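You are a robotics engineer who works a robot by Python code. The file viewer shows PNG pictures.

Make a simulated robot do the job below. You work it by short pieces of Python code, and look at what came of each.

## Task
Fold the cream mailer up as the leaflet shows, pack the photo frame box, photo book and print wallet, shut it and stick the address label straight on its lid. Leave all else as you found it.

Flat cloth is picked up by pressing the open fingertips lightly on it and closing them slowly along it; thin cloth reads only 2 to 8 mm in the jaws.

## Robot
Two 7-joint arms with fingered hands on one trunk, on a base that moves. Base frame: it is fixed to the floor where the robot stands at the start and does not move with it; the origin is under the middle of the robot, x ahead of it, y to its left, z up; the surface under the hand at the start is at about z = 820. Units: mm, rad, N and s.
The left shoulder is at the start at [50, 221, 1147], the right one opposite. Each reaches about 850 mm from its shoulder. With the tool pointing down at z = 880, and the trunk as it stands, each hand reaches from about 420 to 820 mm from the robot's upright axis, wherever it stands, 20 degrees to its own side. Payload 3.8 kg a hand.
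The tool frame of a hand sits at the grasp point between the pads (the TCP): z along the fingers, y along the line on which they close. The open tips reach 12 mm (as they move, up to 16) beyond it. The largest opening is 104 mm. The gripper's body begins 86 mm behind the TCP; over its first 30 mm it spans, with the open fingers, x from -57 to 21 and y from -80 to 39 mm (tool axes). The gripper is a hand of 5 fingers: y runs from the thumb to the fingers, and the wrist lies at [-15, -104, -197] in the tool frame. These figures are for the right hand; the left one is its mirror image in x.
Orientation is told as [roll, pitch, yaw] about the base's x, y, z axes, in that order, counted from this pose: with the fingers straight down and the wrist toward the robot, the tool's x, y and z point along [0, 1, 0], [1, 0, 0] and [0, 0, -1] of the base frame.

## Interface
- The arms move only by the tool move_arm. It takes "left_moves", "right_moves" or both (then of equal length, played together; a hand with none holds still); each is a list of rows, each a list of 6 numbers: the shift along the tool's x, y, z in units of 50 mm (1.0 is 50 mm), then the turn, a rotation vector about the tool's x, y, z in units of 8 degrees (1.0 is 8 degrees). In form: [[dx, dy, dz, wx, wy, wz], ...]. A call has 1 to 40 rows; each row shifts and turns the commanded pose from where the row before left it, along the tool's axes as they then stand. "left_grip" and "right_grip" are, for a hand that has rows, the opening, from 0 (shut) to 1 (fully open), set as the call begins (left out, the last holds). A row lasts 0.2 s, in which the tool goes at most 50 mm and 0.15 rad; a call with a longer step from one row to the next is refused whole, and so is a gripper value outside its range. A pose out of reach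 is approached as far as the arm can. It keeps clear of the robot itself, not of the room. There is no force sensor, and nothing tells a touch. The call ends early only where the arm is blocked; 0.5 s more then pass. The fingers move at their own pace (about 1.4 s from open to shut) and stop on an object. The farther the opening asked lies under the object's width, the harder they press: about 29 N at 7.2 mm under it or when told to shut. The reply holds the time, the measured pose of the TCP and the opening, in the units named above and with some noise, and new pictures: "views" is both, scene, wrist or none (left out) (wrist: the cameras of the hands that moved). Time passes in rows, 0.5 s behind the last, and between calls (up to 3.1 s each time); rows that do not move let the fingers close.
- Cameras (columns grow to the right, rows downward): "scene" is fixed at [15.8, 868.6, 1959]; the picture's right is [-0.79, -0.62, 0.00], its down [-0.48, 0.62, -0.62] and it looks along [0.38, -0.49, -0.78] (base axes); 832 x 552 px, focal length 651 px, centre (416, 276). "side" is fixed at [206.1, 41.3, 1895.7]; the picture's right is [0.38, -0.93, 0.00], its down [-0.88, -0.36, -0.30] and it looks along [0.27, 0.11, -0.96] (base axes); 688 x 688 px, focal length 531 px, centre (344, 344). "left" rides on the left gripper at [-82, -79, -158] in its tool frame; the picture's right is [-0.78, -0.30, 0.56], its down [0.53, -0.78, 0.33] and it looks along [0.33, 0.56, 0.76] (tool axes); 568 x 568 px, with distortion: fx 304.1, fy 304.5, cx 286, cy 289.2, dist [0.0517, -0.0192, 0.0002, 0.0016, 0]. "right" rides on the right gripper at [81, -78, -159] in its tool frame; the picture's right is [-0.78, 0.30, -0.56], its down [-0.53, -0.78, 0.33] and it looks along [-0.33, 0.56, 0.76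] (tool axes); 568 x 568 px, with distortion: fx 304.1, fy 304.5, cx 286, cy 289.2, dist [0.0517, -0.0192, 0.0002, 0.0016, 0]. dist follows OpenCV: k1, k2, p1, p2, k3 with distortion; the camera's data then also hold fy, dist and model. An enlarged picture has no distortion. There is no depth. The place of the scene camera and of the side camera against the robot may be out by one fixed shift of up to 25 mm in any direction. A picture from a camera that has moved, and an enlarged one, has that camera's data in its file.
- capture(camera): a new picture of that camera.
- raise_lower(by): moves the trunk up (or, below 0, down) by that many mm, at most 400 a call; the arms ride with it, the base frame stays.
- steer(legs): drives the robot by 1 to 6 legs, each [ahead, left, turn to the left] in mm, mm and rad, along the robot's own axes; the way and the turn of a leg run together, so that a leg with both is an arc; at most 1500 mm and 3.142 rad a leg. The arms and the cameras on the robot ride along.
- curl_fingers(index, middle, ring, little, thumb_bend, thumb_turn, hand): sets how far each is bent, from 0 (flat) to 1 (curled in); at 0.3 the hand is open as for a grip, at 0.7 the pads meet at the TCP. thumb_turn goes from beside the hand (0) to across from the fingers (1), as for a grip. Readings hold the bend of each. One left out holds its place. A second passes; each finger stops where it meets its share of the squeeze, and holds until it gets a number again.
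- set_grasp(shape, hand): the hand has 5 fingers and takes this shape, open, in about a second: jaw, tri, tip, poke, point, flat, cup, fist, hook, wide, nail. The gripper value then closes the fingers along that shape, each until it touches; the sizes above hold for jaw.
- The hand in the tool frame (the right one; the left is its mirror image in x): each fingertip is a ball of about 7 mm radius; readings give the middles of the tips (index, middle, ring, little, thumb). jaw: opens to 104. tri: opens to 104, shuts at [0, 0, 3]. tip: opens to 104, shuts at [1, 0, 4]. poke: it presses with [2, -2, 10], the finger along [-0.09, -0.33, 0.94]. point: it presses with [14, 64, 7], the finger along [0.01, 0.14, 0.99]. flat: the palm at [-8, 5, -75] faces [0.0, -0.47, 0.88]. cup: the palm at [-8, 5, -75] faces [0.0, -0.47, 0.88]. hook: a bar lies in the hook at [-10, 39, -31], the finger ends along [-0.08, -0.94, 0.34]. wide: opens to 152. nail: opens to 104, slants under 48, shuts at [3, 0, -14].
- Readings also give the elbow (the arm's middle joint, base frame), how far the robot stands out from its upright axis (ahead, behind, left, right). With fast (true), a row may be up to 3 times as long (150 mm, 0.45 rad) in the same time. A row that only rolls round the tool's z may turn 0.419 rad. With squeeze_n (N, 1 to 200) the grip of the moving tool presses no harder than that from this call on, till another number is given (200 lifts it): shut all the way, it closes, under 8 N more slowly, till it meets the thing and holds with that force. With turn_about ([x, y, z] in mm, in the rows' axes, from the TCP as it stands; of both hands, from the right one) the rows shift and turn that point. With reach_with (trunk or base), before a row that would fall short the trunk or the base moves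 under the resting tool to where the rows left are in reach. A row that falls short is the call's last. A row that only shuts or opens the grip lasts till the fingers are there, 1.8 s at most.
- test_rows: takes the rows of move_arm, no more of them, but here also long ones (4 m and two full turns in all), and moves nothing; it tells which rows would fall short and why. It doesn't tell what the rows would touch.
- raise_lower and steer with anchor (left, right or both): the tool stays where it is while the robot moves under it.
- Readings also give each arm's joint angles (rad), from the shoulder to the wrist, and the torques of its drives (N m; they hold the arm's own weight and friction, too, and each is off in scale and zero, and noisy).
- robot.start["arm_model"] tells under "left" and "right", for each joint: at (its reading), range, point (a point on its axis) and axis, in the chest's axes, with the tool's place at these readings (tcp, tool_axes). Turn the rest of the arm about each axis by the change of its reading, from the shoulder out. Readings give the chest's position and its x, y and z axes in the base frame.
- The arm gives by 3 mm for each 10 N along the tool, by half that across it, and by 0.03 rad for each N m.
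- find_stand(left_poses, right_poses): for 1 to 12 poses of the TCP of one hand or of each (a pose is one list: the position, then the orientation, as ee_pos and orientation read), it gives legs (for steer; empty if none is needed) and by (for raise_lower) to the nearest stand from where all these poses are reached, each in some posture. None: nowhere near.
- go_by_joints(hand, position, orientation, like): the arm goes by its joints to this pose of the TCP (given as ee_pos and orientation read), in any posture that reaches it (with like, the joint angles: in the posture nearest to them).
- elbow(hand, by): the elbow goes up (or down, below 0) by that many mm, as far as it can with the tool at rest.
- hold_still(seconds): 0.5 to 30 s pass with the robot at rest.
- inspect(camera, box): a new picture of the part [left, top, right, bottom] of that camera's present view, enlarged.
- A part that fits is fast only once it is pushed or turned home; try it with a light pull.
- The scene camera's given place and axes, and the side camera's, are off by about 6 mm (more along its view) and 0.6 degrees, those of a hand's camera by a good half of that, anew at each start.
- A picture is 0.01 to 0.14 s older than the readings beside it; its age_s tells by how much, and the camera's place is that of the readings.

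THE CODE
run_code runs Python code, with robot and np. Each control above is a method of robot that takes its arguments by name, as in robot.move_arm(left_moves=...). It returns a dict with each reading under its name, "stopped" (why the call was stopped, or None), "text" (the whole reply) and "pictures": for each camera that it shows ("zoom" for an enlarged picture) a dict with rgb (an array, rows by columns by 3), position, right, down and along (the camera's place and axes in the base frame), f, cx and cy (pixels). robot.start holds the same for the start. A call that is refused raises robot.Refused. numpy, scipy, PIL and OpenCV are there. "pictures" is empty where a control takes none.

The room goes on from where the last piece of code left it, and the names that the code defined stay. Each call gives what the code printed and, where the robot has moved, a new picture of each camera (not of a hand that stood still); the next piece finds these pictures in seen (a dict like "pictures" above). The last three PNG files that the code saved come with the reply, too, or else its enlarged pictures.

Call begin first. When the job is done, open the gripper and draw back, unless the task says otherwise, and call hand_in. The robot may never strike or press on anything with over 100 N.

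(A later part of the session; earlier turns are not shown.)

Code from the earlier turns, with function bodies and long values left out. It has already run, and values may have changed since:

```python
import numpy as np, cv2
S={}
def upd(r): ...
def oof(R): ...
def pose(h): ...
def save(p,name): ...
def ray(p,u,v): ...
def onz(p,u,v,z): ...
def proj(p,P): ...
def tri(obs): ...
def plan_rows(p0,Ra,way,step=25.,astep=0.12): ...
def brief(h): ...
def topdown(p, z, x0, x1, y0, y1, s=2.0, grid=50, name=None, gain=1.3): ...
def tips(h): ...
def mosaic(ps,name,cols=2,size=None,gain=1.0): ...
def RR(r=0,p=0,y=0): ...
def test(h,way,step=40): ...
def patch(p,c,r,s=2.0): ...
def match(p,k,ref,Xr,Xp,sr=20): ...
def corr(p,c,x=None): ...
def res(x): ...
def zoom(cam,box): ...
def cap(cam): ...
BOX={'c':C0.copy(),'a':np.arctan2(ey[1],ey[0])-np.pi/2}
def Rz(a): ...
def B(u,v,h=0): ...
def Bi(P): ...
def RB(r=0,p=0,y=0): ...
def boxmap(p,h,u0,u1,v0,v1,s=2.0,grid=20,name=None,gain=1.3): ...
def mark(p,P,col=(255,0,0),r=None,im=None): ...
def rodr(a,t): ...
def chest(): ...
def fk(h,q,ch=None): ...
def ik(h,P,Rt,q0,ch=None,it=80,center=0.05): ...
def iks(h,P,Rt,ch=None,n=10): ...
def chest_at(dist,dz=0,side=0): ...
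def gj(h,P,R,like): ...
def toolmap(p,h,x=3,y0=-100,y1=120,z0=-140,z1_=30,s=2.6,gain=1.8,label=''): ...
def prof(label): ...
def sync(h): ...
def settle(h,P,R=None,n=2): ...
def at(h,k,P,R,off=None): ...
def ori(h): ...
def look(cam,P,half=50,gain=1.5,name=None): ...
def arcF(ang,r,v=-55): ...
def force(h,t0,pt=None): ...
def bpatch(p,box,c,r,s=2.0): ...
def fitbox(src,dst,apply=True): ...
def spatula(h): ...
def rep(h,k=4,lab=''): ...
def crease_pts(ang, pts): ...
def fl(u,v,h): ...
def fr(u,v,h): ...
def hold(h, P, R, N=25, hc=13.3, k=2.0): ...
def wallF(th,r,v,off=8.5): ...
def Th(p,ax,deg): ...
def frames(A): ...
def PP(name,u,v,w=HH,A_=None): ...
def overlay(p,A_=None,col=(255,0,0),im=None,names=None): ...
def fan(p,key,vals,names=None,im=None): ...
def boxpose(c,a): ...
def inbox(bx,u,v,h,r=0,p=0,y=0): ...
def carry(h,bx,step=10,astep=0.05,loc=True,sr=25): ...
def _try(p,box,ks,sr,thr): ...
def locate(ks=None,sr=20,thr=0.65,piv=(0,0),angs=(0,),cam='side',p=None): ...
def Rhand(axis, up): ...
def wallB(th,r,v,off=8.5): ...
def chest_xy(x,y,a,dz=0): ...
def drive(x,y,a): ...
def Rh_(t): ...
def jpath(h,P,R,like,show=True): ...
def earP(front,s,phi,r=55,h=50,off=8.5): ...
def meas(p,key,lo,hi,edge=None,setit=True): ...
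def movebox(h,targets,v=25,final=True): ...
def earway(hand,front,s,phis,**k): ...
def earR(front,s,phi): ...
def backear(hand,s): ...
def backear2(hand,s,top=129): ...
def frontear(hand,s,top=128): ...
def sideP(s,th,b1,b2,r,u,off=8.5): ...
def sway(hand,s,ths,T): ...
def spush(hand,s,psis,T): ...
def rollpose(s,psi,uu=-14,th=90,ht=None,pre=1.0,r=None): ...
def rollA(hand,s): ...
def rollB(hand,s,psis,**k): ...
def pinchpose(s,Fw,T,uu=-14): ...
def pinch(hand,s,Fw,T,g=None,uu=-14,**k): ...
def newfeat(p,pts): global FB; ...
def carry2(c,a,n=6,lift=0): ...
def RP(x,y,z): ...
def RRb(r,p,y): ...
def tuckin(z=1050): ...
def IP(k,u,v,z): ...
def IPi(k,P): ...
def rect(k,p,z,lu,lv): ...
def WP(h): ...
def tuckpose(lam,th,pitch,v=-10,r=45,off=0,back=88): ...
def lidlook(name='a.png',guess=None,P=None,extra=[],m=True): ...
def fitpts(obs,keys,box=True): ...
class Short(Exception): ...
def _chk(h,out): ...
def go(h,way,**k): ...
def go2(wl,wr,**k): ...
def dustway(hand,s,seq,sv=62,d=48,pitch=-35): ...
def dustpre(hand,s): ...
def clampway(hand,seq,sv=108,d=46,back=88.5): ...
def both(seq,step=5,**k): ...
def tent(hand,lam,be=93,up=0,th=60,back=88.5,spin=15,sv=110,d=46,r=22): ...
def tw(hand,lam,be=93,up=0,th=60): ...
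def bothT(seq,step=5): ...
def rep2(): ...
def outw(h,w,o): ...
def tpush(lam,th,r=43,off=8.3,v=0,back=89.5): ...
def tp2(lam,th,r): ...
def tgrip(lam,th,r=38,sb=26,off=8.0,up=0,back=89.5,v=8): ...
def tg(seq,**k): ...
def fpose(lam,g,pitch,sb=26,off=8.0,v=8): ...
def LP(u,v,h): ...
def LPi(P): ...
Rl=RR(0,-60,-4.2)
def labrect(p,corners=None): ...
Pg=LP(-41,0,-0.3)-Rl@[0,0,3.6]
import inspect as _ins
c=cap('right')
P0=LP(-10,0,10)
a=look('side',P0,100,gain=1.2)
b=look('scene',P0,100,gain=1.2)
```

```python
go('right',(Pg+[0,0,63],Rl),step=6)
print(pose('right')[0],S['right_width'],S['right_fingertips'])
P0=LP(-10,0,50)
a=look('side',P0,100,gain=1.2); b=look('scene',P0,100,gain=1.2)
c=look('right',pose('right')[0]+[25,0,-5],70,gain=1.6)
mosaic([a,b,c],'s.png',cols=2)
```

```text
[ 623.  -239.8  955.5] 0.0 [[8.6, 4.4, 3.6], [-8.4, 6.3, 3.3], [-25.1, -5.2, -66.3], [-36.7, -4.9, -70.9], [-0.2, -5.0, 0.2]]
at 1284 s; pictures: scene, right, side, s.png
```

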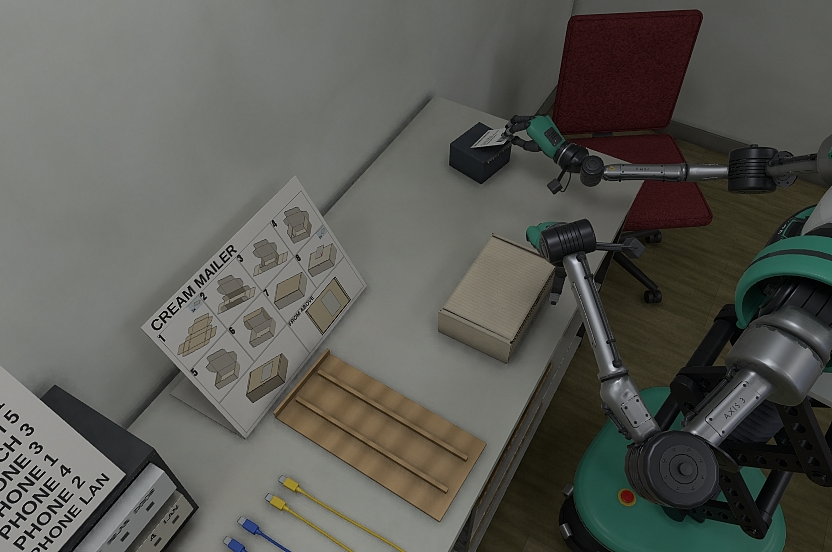

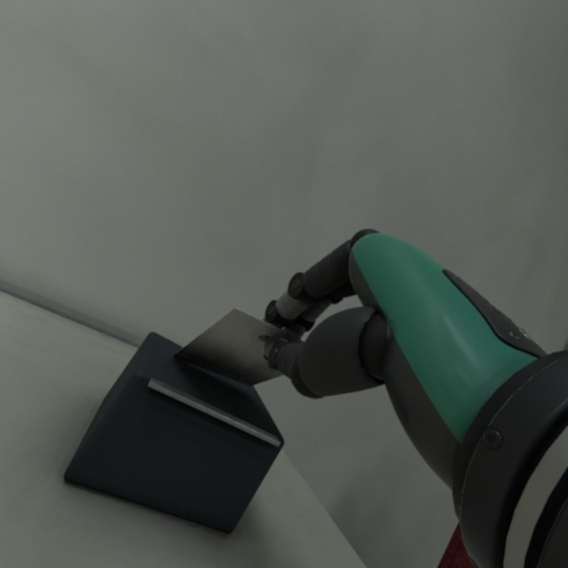

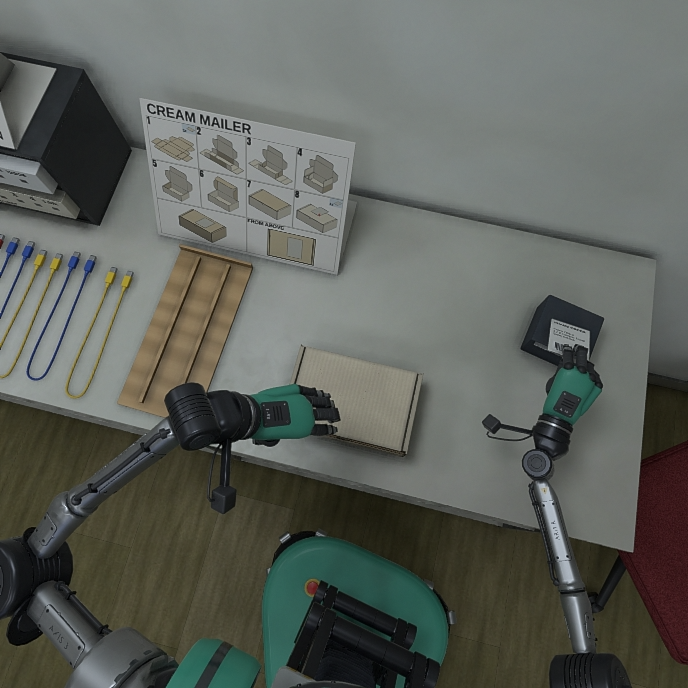

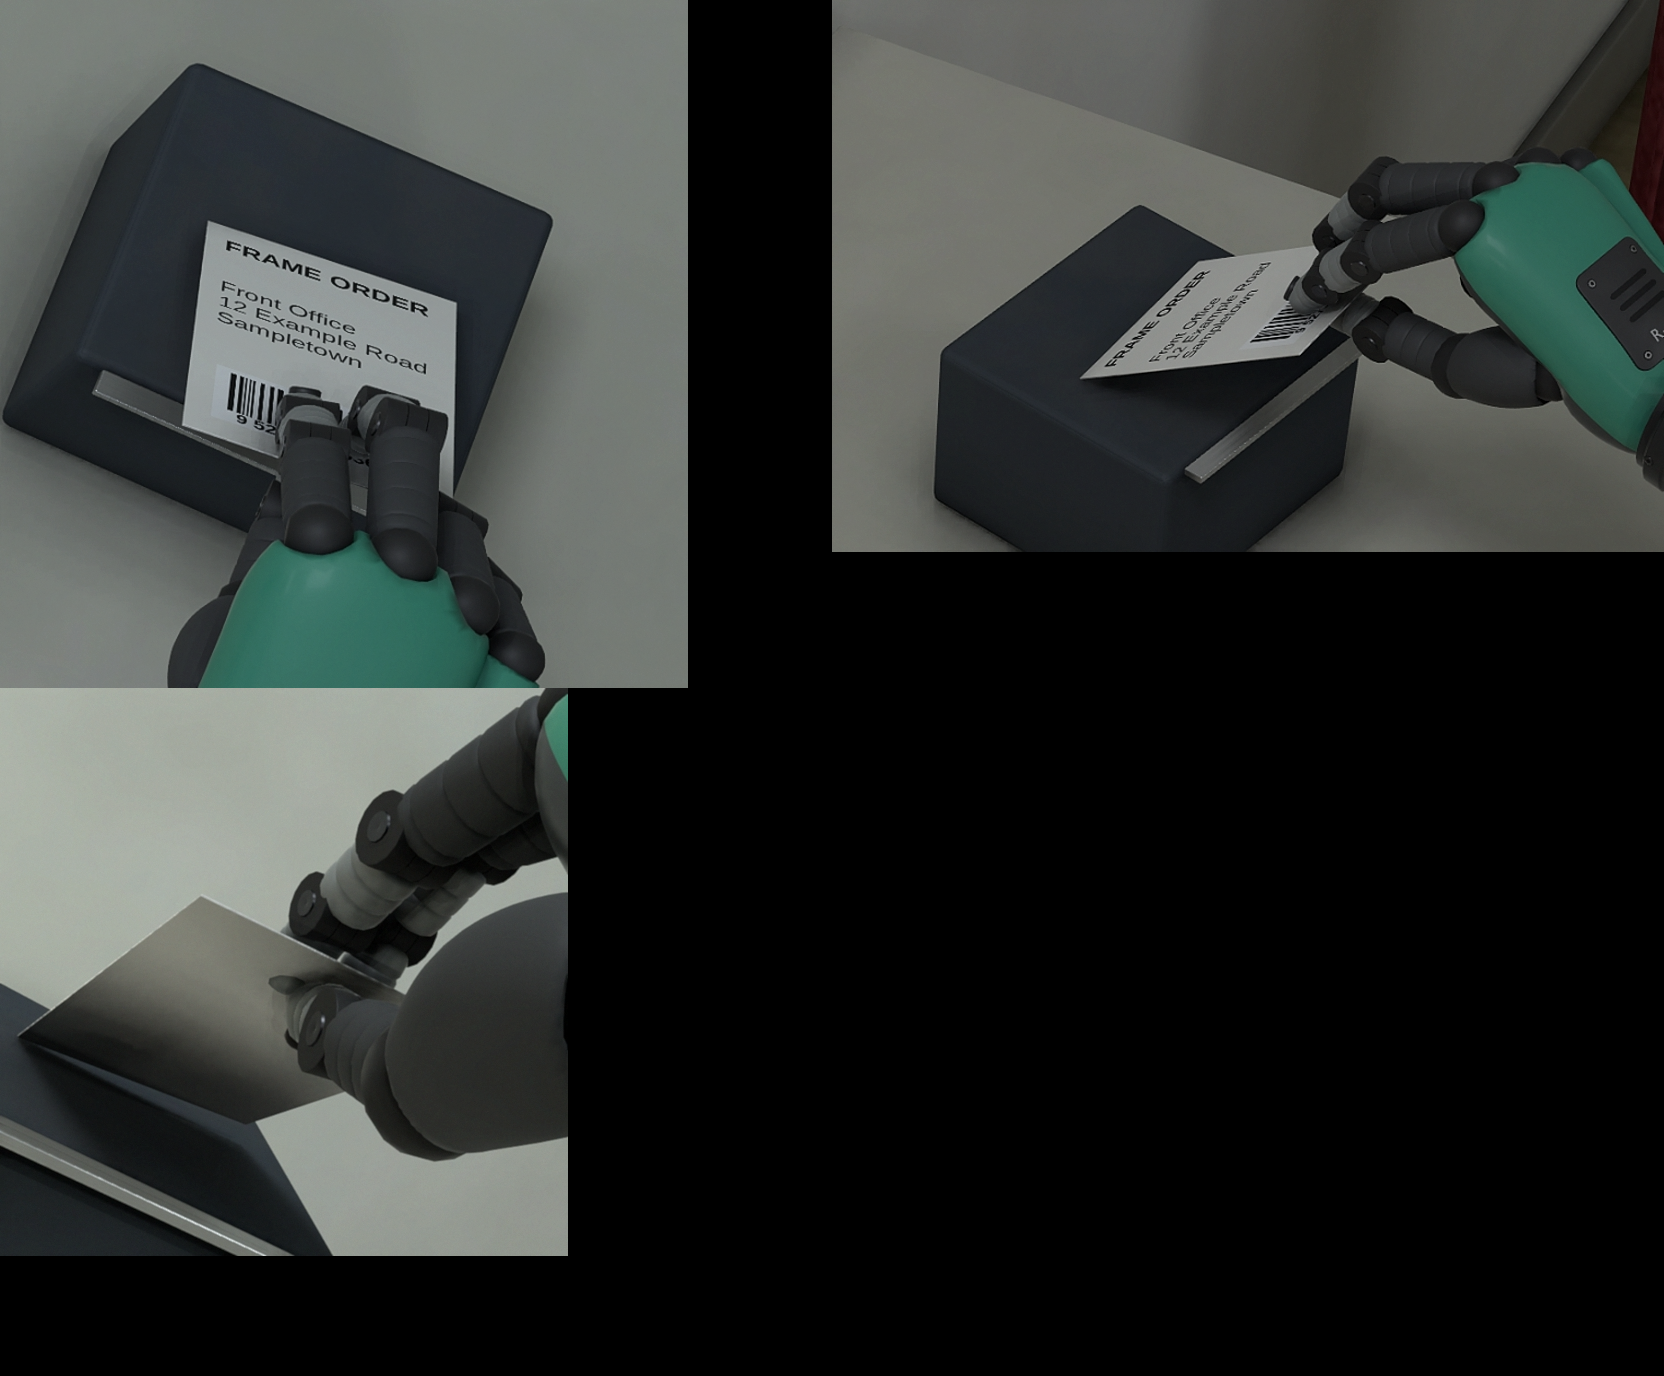

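```python
RLc=tri([(a,208,221),(b,248,378),(c,19,348)]); RRc=tri([(a,457,302),(b,368,261),(c,247,436)]); FLc=tri([(a,183,427),(b,468,355),(c,200,208)])
p,R=pose('right')
for n,x in zip(['RL','RR','FL'],[RLc,RRc,FLc]): print(n,x,'tool',R.T@(x[0]-p))
d1=RLc[0]-FLc[0]; d2=RLc[0]-RRc[0]; print(np.linalg.norm(d1),np.linalg.norm(d2),np.degrees(np.arcsin(d1[2]/np.linalg.norm(d1))),np.degrees(np.arctan2(d1[1],d1[0])),np.degrees(np.arctan2(-d2[0],d2[1])))
```

```text
RL (array([ 703.9, -207.3,  894.1]), [0.14866390820591008, 0.3495979638161753, 0.3266171962670292]) tool [ 38.1 -13.8  98.6]
RR (array([ 702.9, -283. ,  900.8]), [0.4764201927146931, 0.7529529241780852, 0.5479988175971182]) tool [-37.5  -6.   99. ]
FL (array([ 609.9, -200.3,  958. ]), [0.7241583078224627, 0.36403566837219475, 1.0371676210389067]) tool [ 38.5  -5.7 -14.9]
113.84758178522216 76.01405533440601 -34.151837416679605 -4.291889340244326 -0.7226368336463738
at 1284 s; pictures: none, as the robot has not moved
```

```python
go('right',(Pg+[0,0,103],Rl),step=8)
robot.hold_still(seconds=1.0)
print(pose('right')[0],S['right_width'],S['right_fingertips'])
P0=pose('right')[0]+[35,0,-25]
a=look('side',P0,100,gain=1.2); b=look('scene',P0,100,gain=1.2)
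c=look('right',pose('right')[0]+[25,0,-15],80,gain=1.6)
mosaic([a,b,c],'s.png',cols=2)
```

```text
[ 623.8 -240.7  995.5] 0.0 [[8.6, 4.4, 3.6], [-8.4, 6.3, 3.3], [-25.1, -5.2, -66.3], [-36.7, -4.9, -70.9], [-0.7, -3.8, 1.3]]
at 1286 s; pictures: scene, right, side, s.png
```

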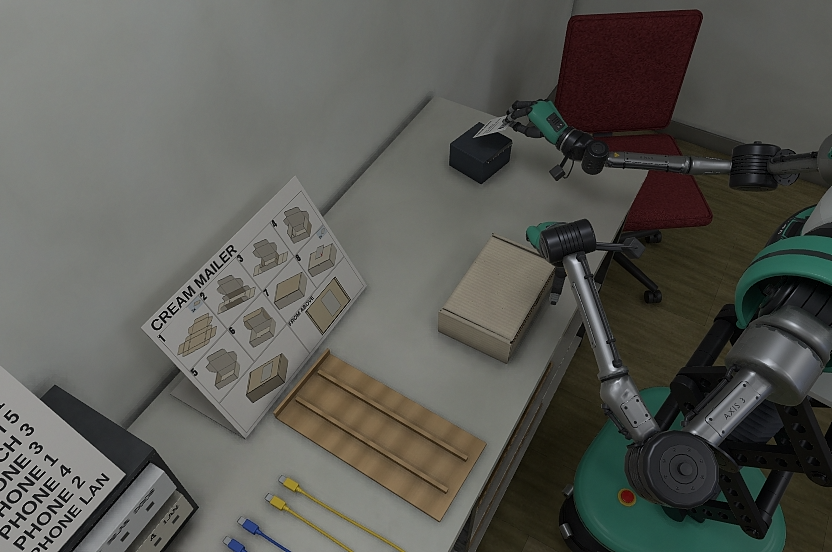

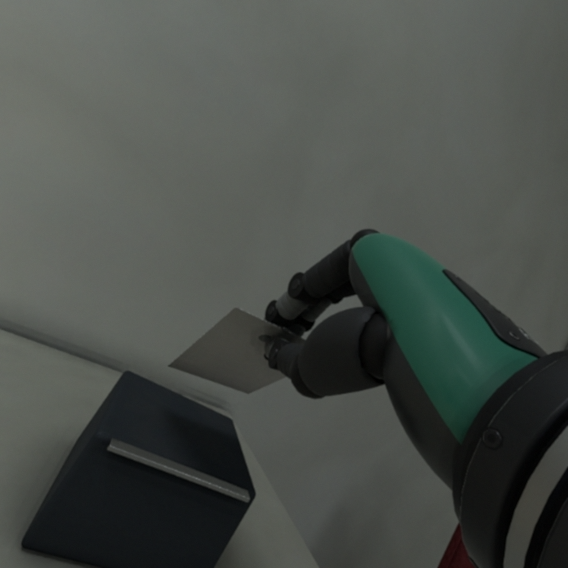

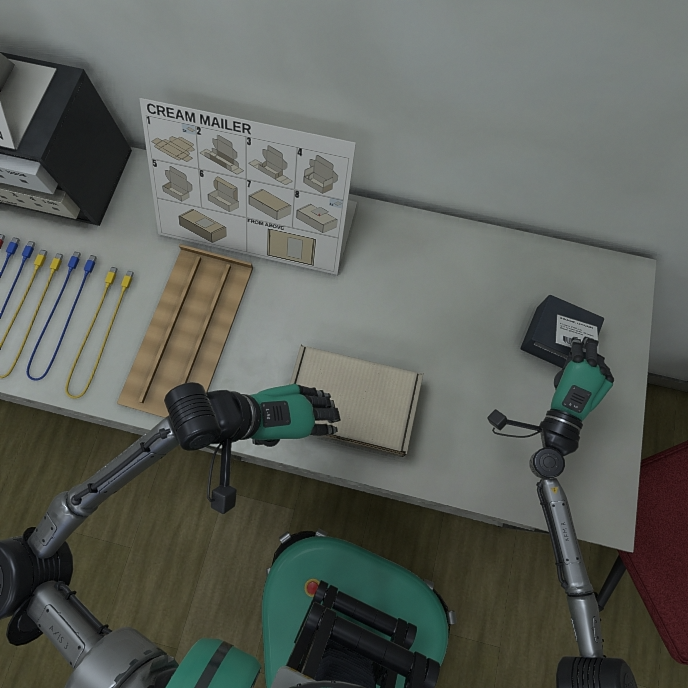

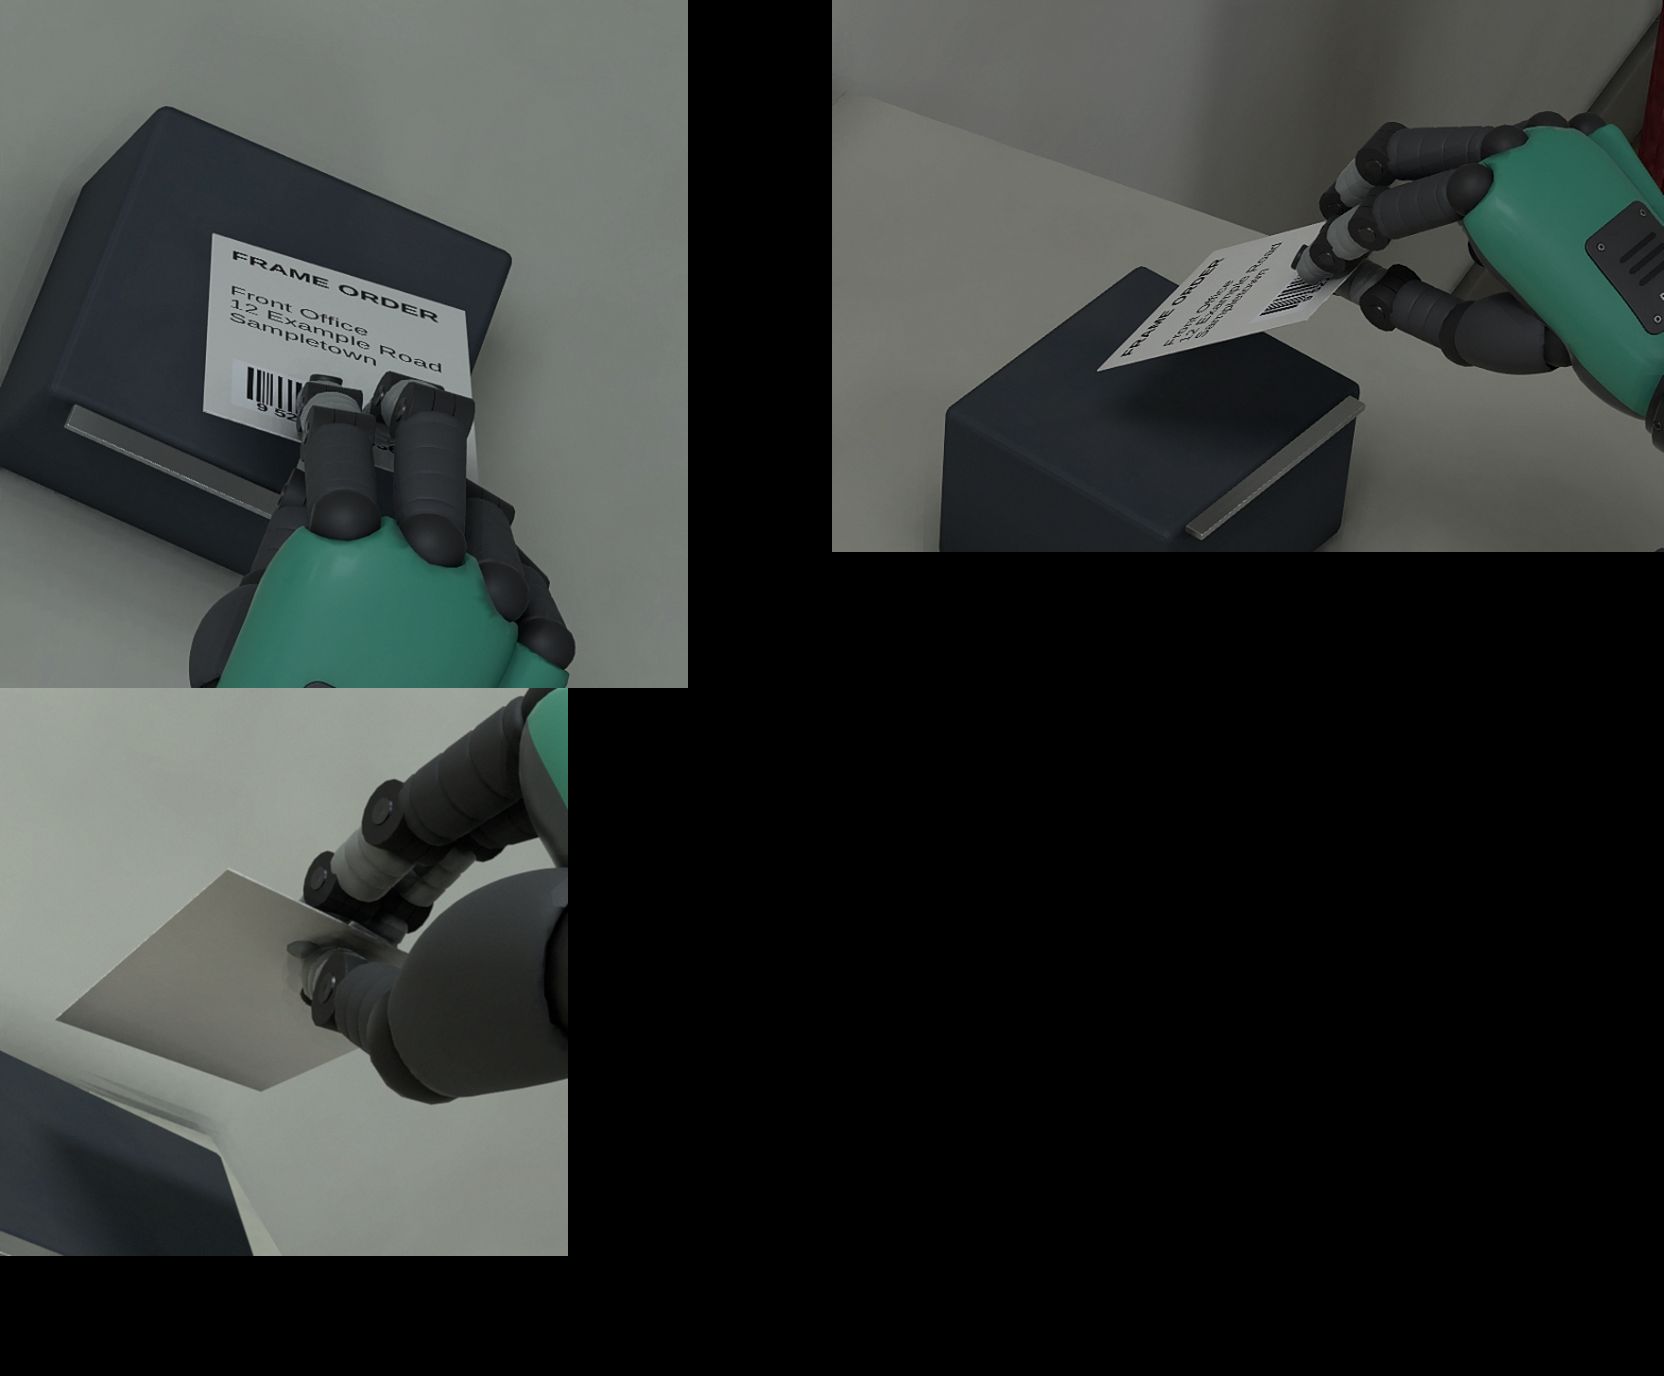

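```python
RLc=tri([(a,213,234),(b,1097-832,371),(c,56,1019-688)]); RRc=tri([(a,465,311),(b,1213-832,250),(c,261,1091-688)]); FLc=tri([(a,204,410),(b,1307-832,319),(c,226,870-688)])
p,R=pose('right')
for n,x in zip(['RL','RR','FL'],[RLc,RRc,FLc]): print(n,x,'tool',R.T@(x[0]-p))
d1=RLc[0]-FLc[0]; d2=RLc[0]-RRc[0]; print(np.linalg.norm(d1),np.linalg.norm(d2),np.degrees(np.arcsin(d1[2]/np.linalg.norm(d1))),np.degrees(np.arctan2(d1[1],d1[0])),np.degrees(np.arctan2(-d2[0],d2[1])))
LT=np.array([R.T@(x[0]-p) for x in [RLc,RRc,FLc]])
upd(robot.hold_still(seconds=2.0))
c2=look('right',pose('right')[0]+[25,0,-15],80,gain=1.6)
mosaic([c,c2],'s.png',cols=2)
print(proj(c2,np.array([x[0] for x in [RLc,RRc,FLc]])))
```

```text
RL (array([ 699.5, -206.6,  928. ]), [0.32636056863237306, 0.2078025601088294, 0.48719532099739365]) tool [ 39.4 -21.7  97.2]
RR (array([ 700. , -282.3,  935.8]), [0.12189474090839264, 0.6247641752799761, 0.7065698971770412]) tool [-36.1 -12.2  98.2]
FL (array([ 611.7, -199.4,  999.3]), [0.27415074763068437, 0.8514986645527135, 1.0893339975603267]) tool [ 40.3  -4.1 -14.9]
113.42255448290554 76.10053051651711 -38.995849307310976 -4.665751952235925 0.3652699123564415
[[ 60.  330.8]
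 [265.4 402.4]
 [233.3 181.6]]
at 1288 s; pictures: scene, side, s.png
```

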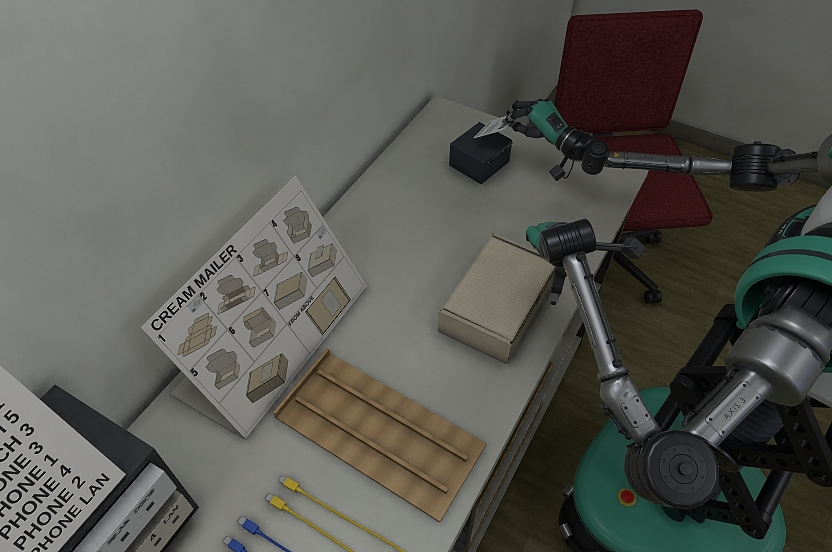

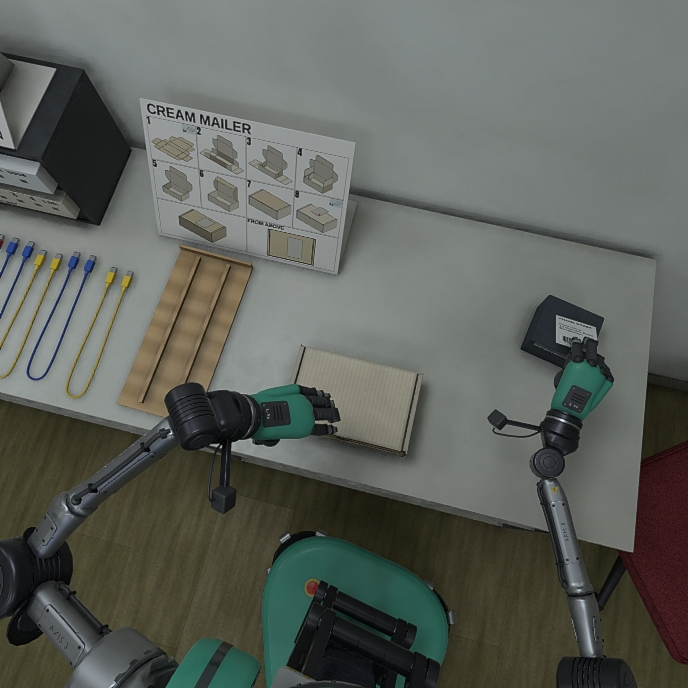

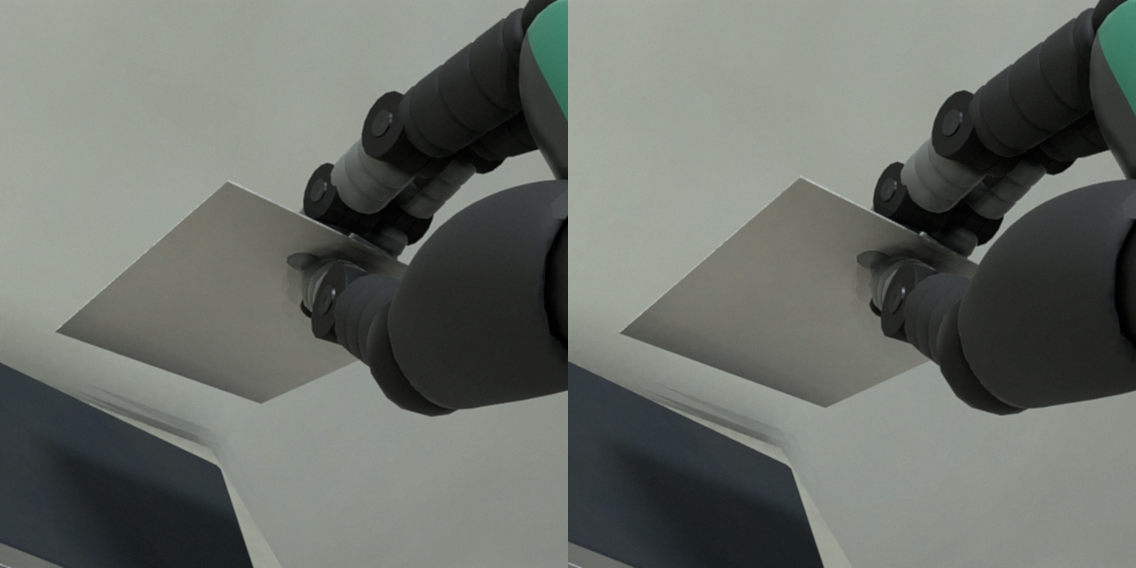

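```python
x0,y0,a0=S['robot x, y, heading']
Pt=RP(520,-120,1030); Rt=Rz(a0)@RR(0,-60,0)
print(Pt,test('right',[(pose('right')[0]+[0,0,25],Rl),(Pt,Rt)]))
go('right',[(pose('right')[0]+[0,0,25],Rl),(Pt,Rt)],step=22)
Pb=B(-560,100,0)
drive(Pb[0],Pb[1],np.degrees(BOX['a']))
print(Bi(pose('right')[0]),ori('right'),S['right_width'],S['right_fingertips'])
P0=pose('right')[0]+[35,0,-25]
a=look('side',P0,100,gain=1.2); b=look('scene',P0,100,gain=1.2)
c=look('right',pose('right')[0]+[25,0,-15],80,gain=1.6)
mosaic([a,b,c],'s.png',cols=2)
```

```text
[ 406.2 -224.2 1030. ] every row is in reach
right fingertips at the last pose, as now bent (base frame): [[411.0, -216.0, 1030.0], [412.0, -233.0, 1032.0], [345.0, -248.0, 1058.0], [340.0, -260.0, 1060.0], [404.0, -225.0, 1025.0]]
drive None [-164.0, 132.2, 0.15]
[-40.  -13.3 208.4] [ -0.3 -60.    1. ] 0.0 [[8.1, 3.4, 4.3], [-8.7, 6.3, 3.9], [-25.1, -5.2, -66.3], [-36.7, -4.9, -70.9], [-0.7, -4.8, 1.8]]
at 1294 s; pictures: scene, right, left, side, s.png
```

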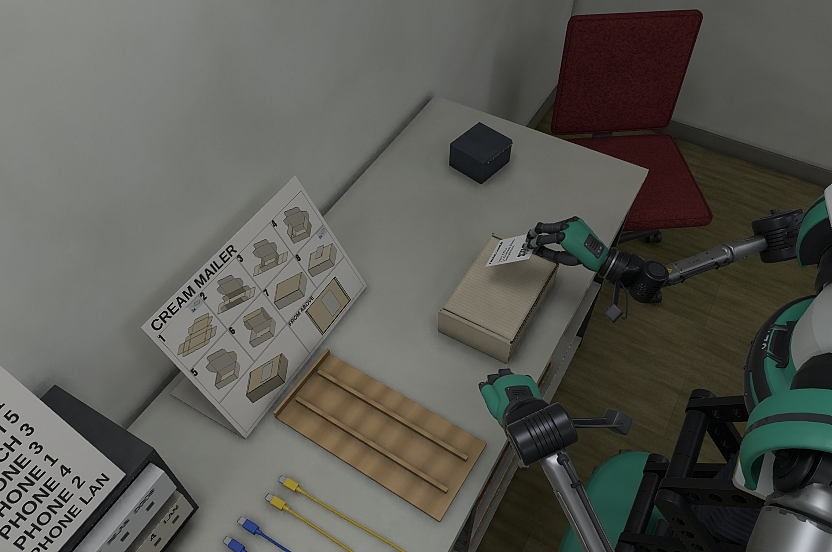

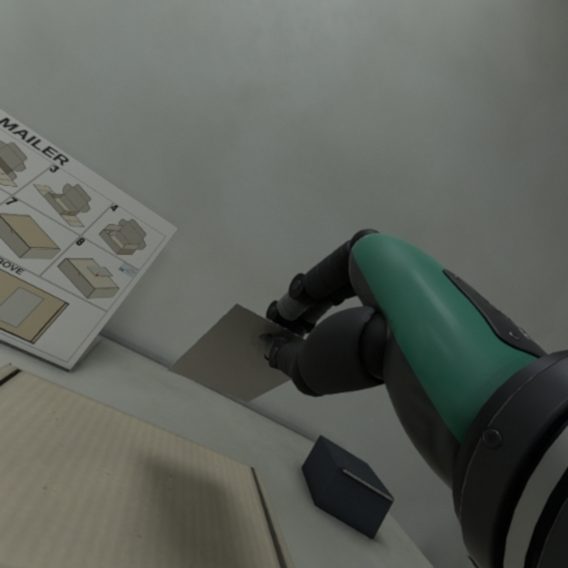

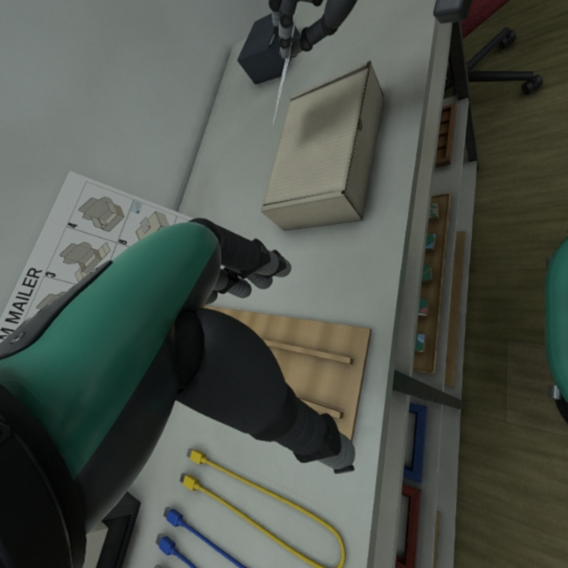

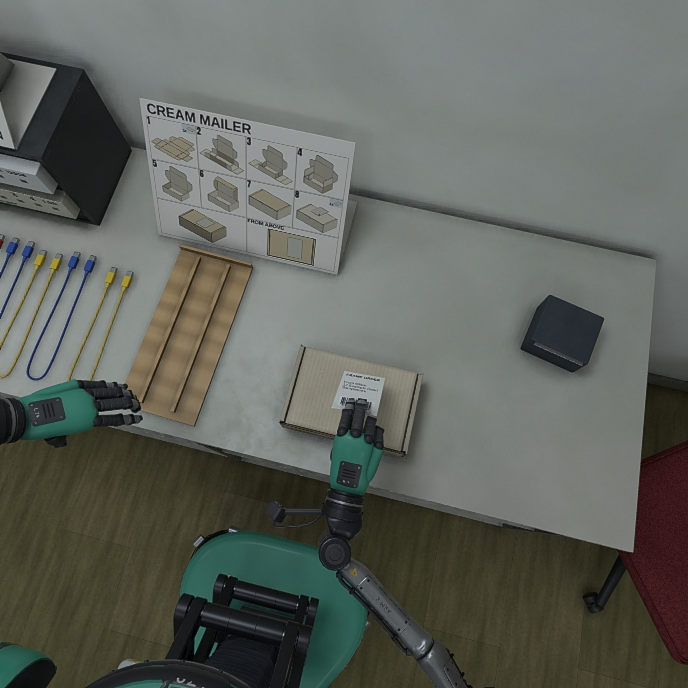

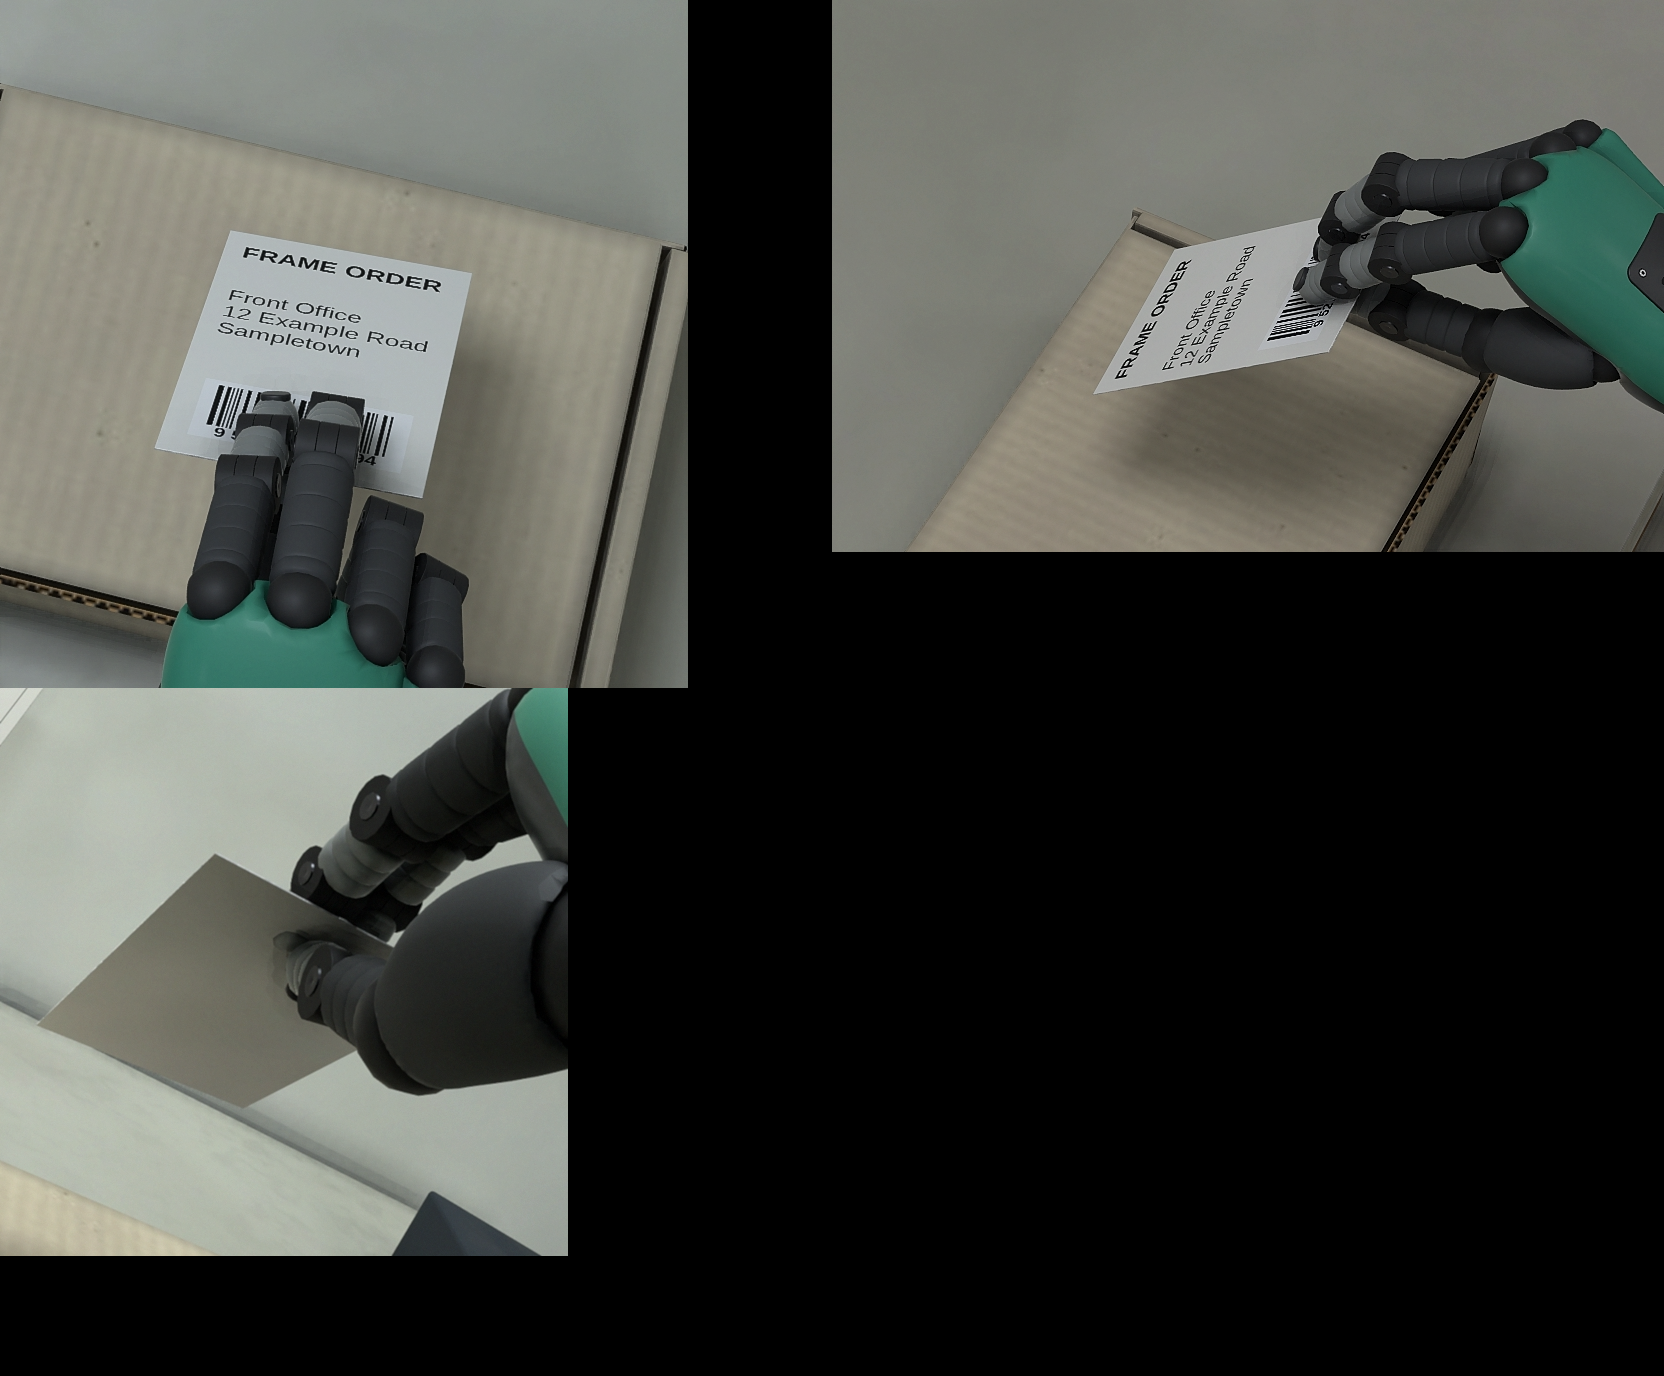

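```python
RLc=tri([(a,230,231),(b,1094-832,393),(c,37,1023-688)]); RRc=tri([(a,472,273),(b,1174-832,250),(c,245,1107-688)]); FLc=tri([(a,155,448),(b,1329-832,352),(c,214,854-688)])
p,R=pose('right')
for n,x in zip(['RL','RR','FL'],[RLc,RRc,FLc]): print(n,x,'tool',R.T@(x[0]-p),'box',Bi(x[0]))
LT=np.array([R.T@(x[0]-p) for x in [RLc,RRc,FLc]])
z=look('side',B(0,0,73),170,gain=1)
m=boxmap(z,75,-110,110,-150,150,s=4,grid=20,name='m.png',gain=1.2)
zl=zoom('side',[255,190,350,280]); zl['rgb']=np.clip(zl['rgb']*1.3,0,255).astype(np.uint8); save(zl,'leaf.png')
```

```text
RL (array([432. , 136.8, 957.8]), [0.210247306919672, 0.8603322271250184, 1.004364332059479]) tool [ 37.3 -25.2  97.3] box [ 31.2  24.6 137.8]
RR (array([446.2,  62.2, 962.4]), [0.1142527911600013, 0.24916325315383053, 0.2903813848242424]) tool [-38.7 -20.1  97.3] box [ 34.6 -51.3 142.4]
FL (array([ 348.3,  126.3, 1033.2]), [0.4129881224561183, 0.6783227859035084, 1.0204881520028235]) tool [ 39.6  -2.1 -13.4] box [-53.1  26.2 213.2]
at 1294 s; pictures: m.png, leaf.png
```

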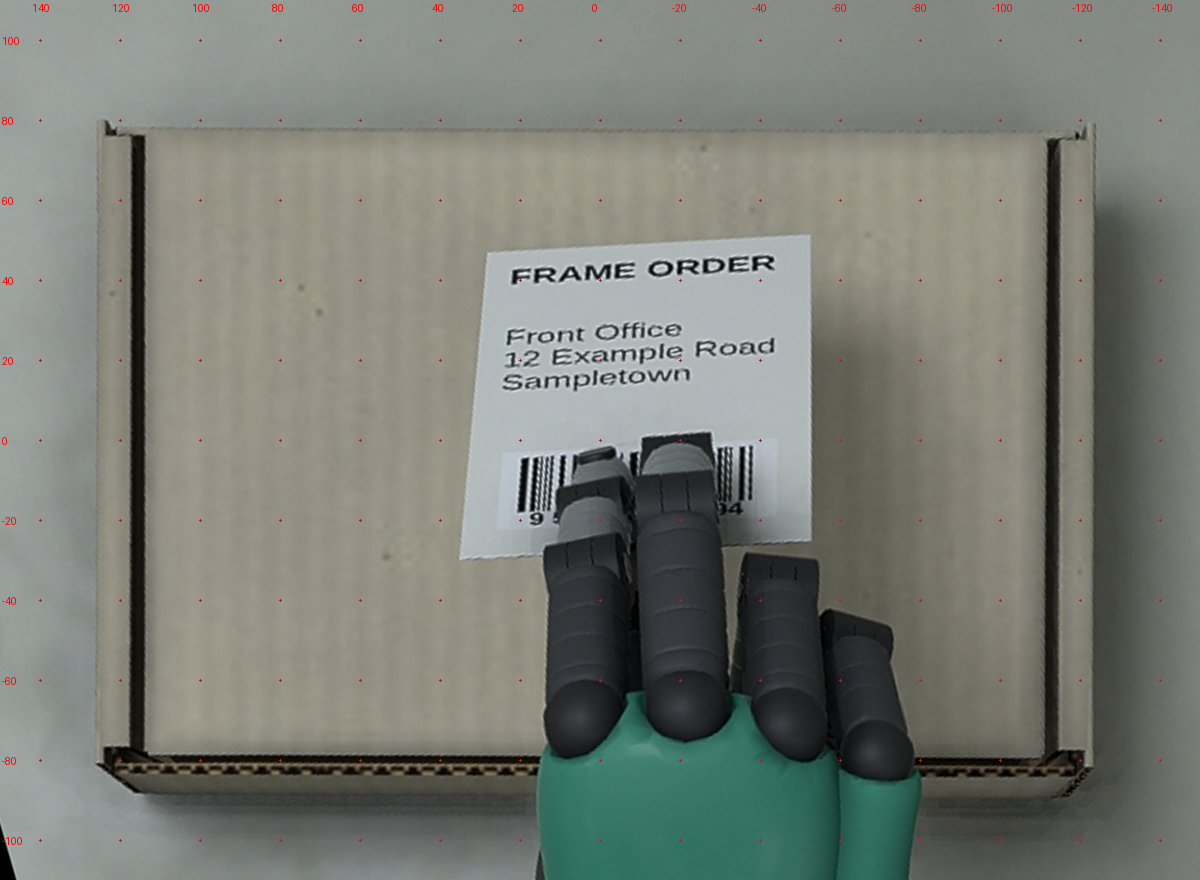

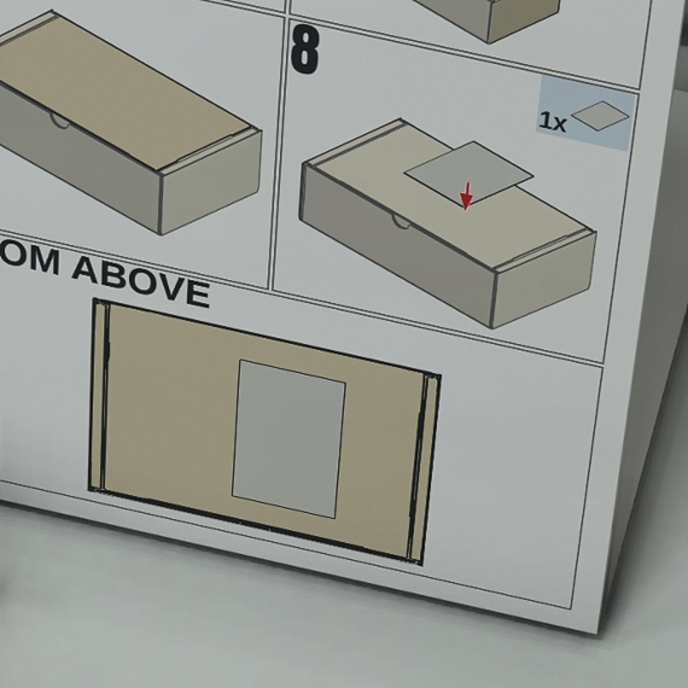

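```python
def mp(x,y,u1=110,v1=150,s=4): return (u1-y/s,v1-x/s)
print(fitbox([(80,124.7),(80,-124.7),(-81,124.7),(-81,-124.7)],[mp(98,121),mp(1096,124),mp(97,763),mp(1093,768)]),BOX)
def labframe(C):
    # C: RL,RR,FL -> origin at rear edge middle, axes (to rear, to left, normal)
    M=np.array([[0,38,0],[0,-38,0],[-114,38,0.]]); C=np.array(C)
    H=(M-M.mean(0)).T@(C-C.mean(0)); U,s_,Vt=np.linalg.svd(H); Rm=Vt.T@np.diag([1,1,np.sign(np.linalg.det(Vt.T@U.T))])@U.T
    return C.mean(0)-Rm@M.mean(0),Rm
oT,RT=labframe(LT)
p,R=pose('right'); Rw=Rz(-BOX['a'])@R@RT
tilt=np.arcsin(-Rw[2,0]); print('tilt',np.degrees(tilt),Rw.round(3))
def Ry_(t): return np.array([[np.cos(t),0,np.sin(t)],[0,1,0],[-np.sin(t),0,np.cos(t)]])
Rh=Rz(BOX['a'])@Ry_(tilt)@RT.T
E=B(57,-20.3,75.6)
Ph=E+[0,0,8]-Rh@oT
print(Bi(Ph),'tcp in label',RT.T@(-oT))
print(test('right',[(Ph,Rh),(B(-40,-20,95),Rh),(B(-110,-20,100),Rh),(B(-150,-60,200),Rh)]))
robot.set_grasp(shape='poke',hand='left')
RLp=RB(0,-20,-70)
print(test('left',[(B(30,120,200),RLp),(B(47,-20,130),RLp),(B(47,-20,84),RLp),(B(-45,-50,84),RLp)]))
```

```text
(array([-0.5,  1. ]), np.float64(-0.21468644776547918), array([0.2, 0. , 0.4, 0.2])) {'c': array([404. , 108.9]), 'a': np.float64(0.13922688237743588)}
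tilt 41.79875366051007 [[ 0.7 -0.   0.7]
 [-0.   1.   0.1]
 [-0.7 -0.1  0.7]]
[-16.2 -21.8 151.9] tcp in label [-100.1   -1.5    2.2]
every row is in reach
right fingertips at the last pose, as now bent (base frame): [[268.0, 38.0, 1022.0], [271.0, 21.0, 1023.0], [207.0, -4.0, 1047.0], [204.0, -16.0, 1049.0], [263.0, 28.0, 1016.0]]
every row is in reach
left fingertips at the last pose, as now bent (base frame): [[367.0, 48.0, 903.0], [366.0, 75.0, 947.0], [377.0, 88.0, 949.0], [387.0, 95.0, 954.0], [351.0, 61.0, 942.0]]
at 1296 s; pictures: scene, left, side
```

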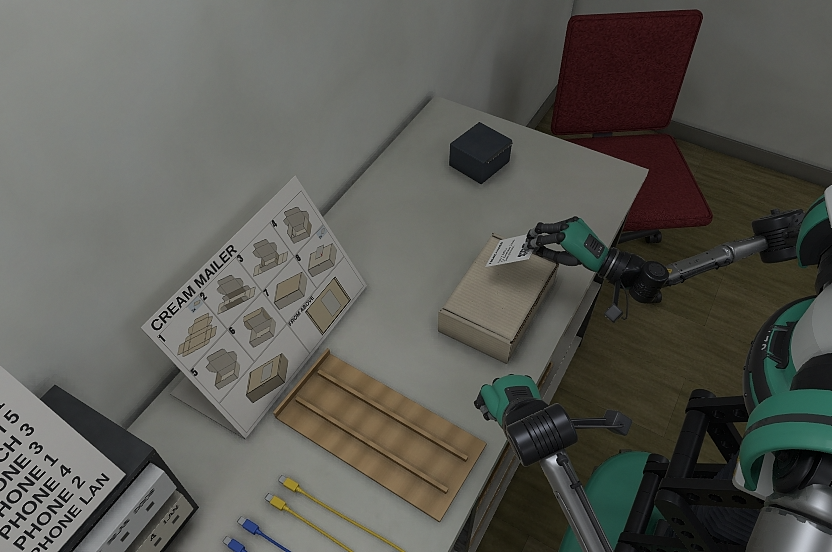

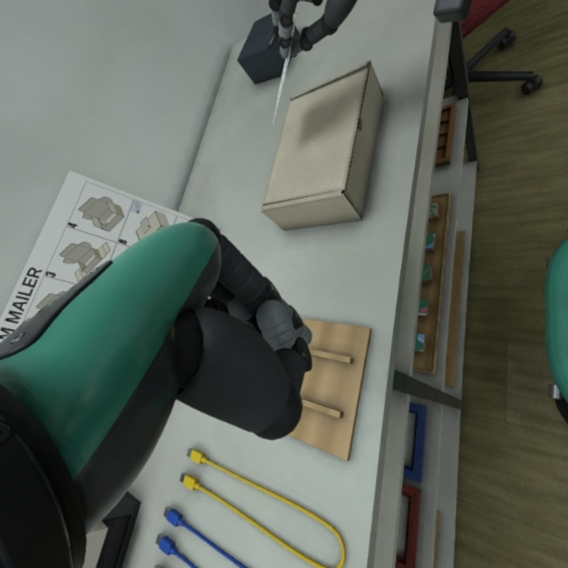

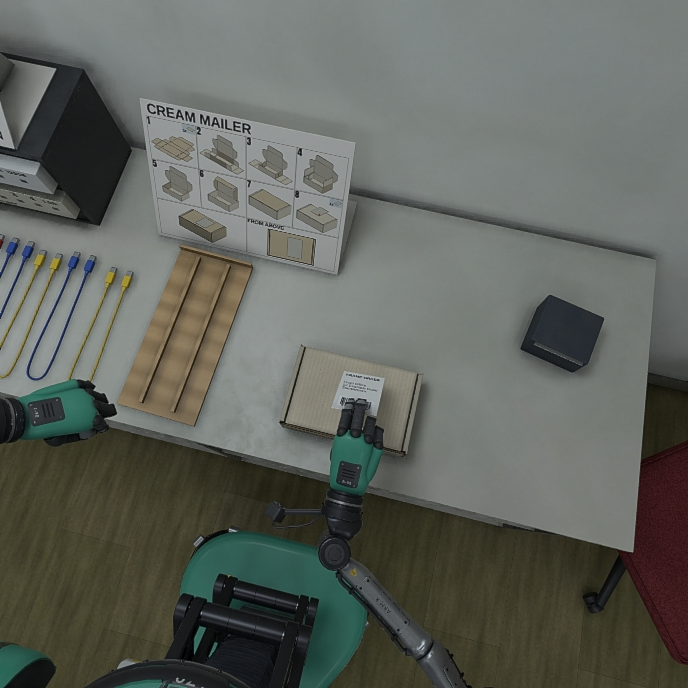

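```python
go('left',[(B(-60,260,230),RLp),(B(60,130,150),RLp)],step=35)
go('right',(Ph,Rh),step=10)
def lablook(cams=('side','scene','left','right'),C=None,name='s.png',half=85):
    P0=B(5,-20,100); ps=[look(cm,P0,half,gain=1.25 if cm in('side','scene') else 1.6) for cm in cams]
    mosaic([labrect(p,C) if C is not None else p for p in ps],name,cols=2); return ps
ps=lablook()
p,R=pose('right'); print(Bi(p),[Bi(p+R@x) for x in LT])
```

```text
[-17.2 -20.1 153.6] [array([55.8, 19.1, 85.7]), array([ 56.2, -57. ,  85.7]), array([-28.7,  19.5, 160.7])]
at 1301 s; pictures: scene, right, left, side, s.png
```

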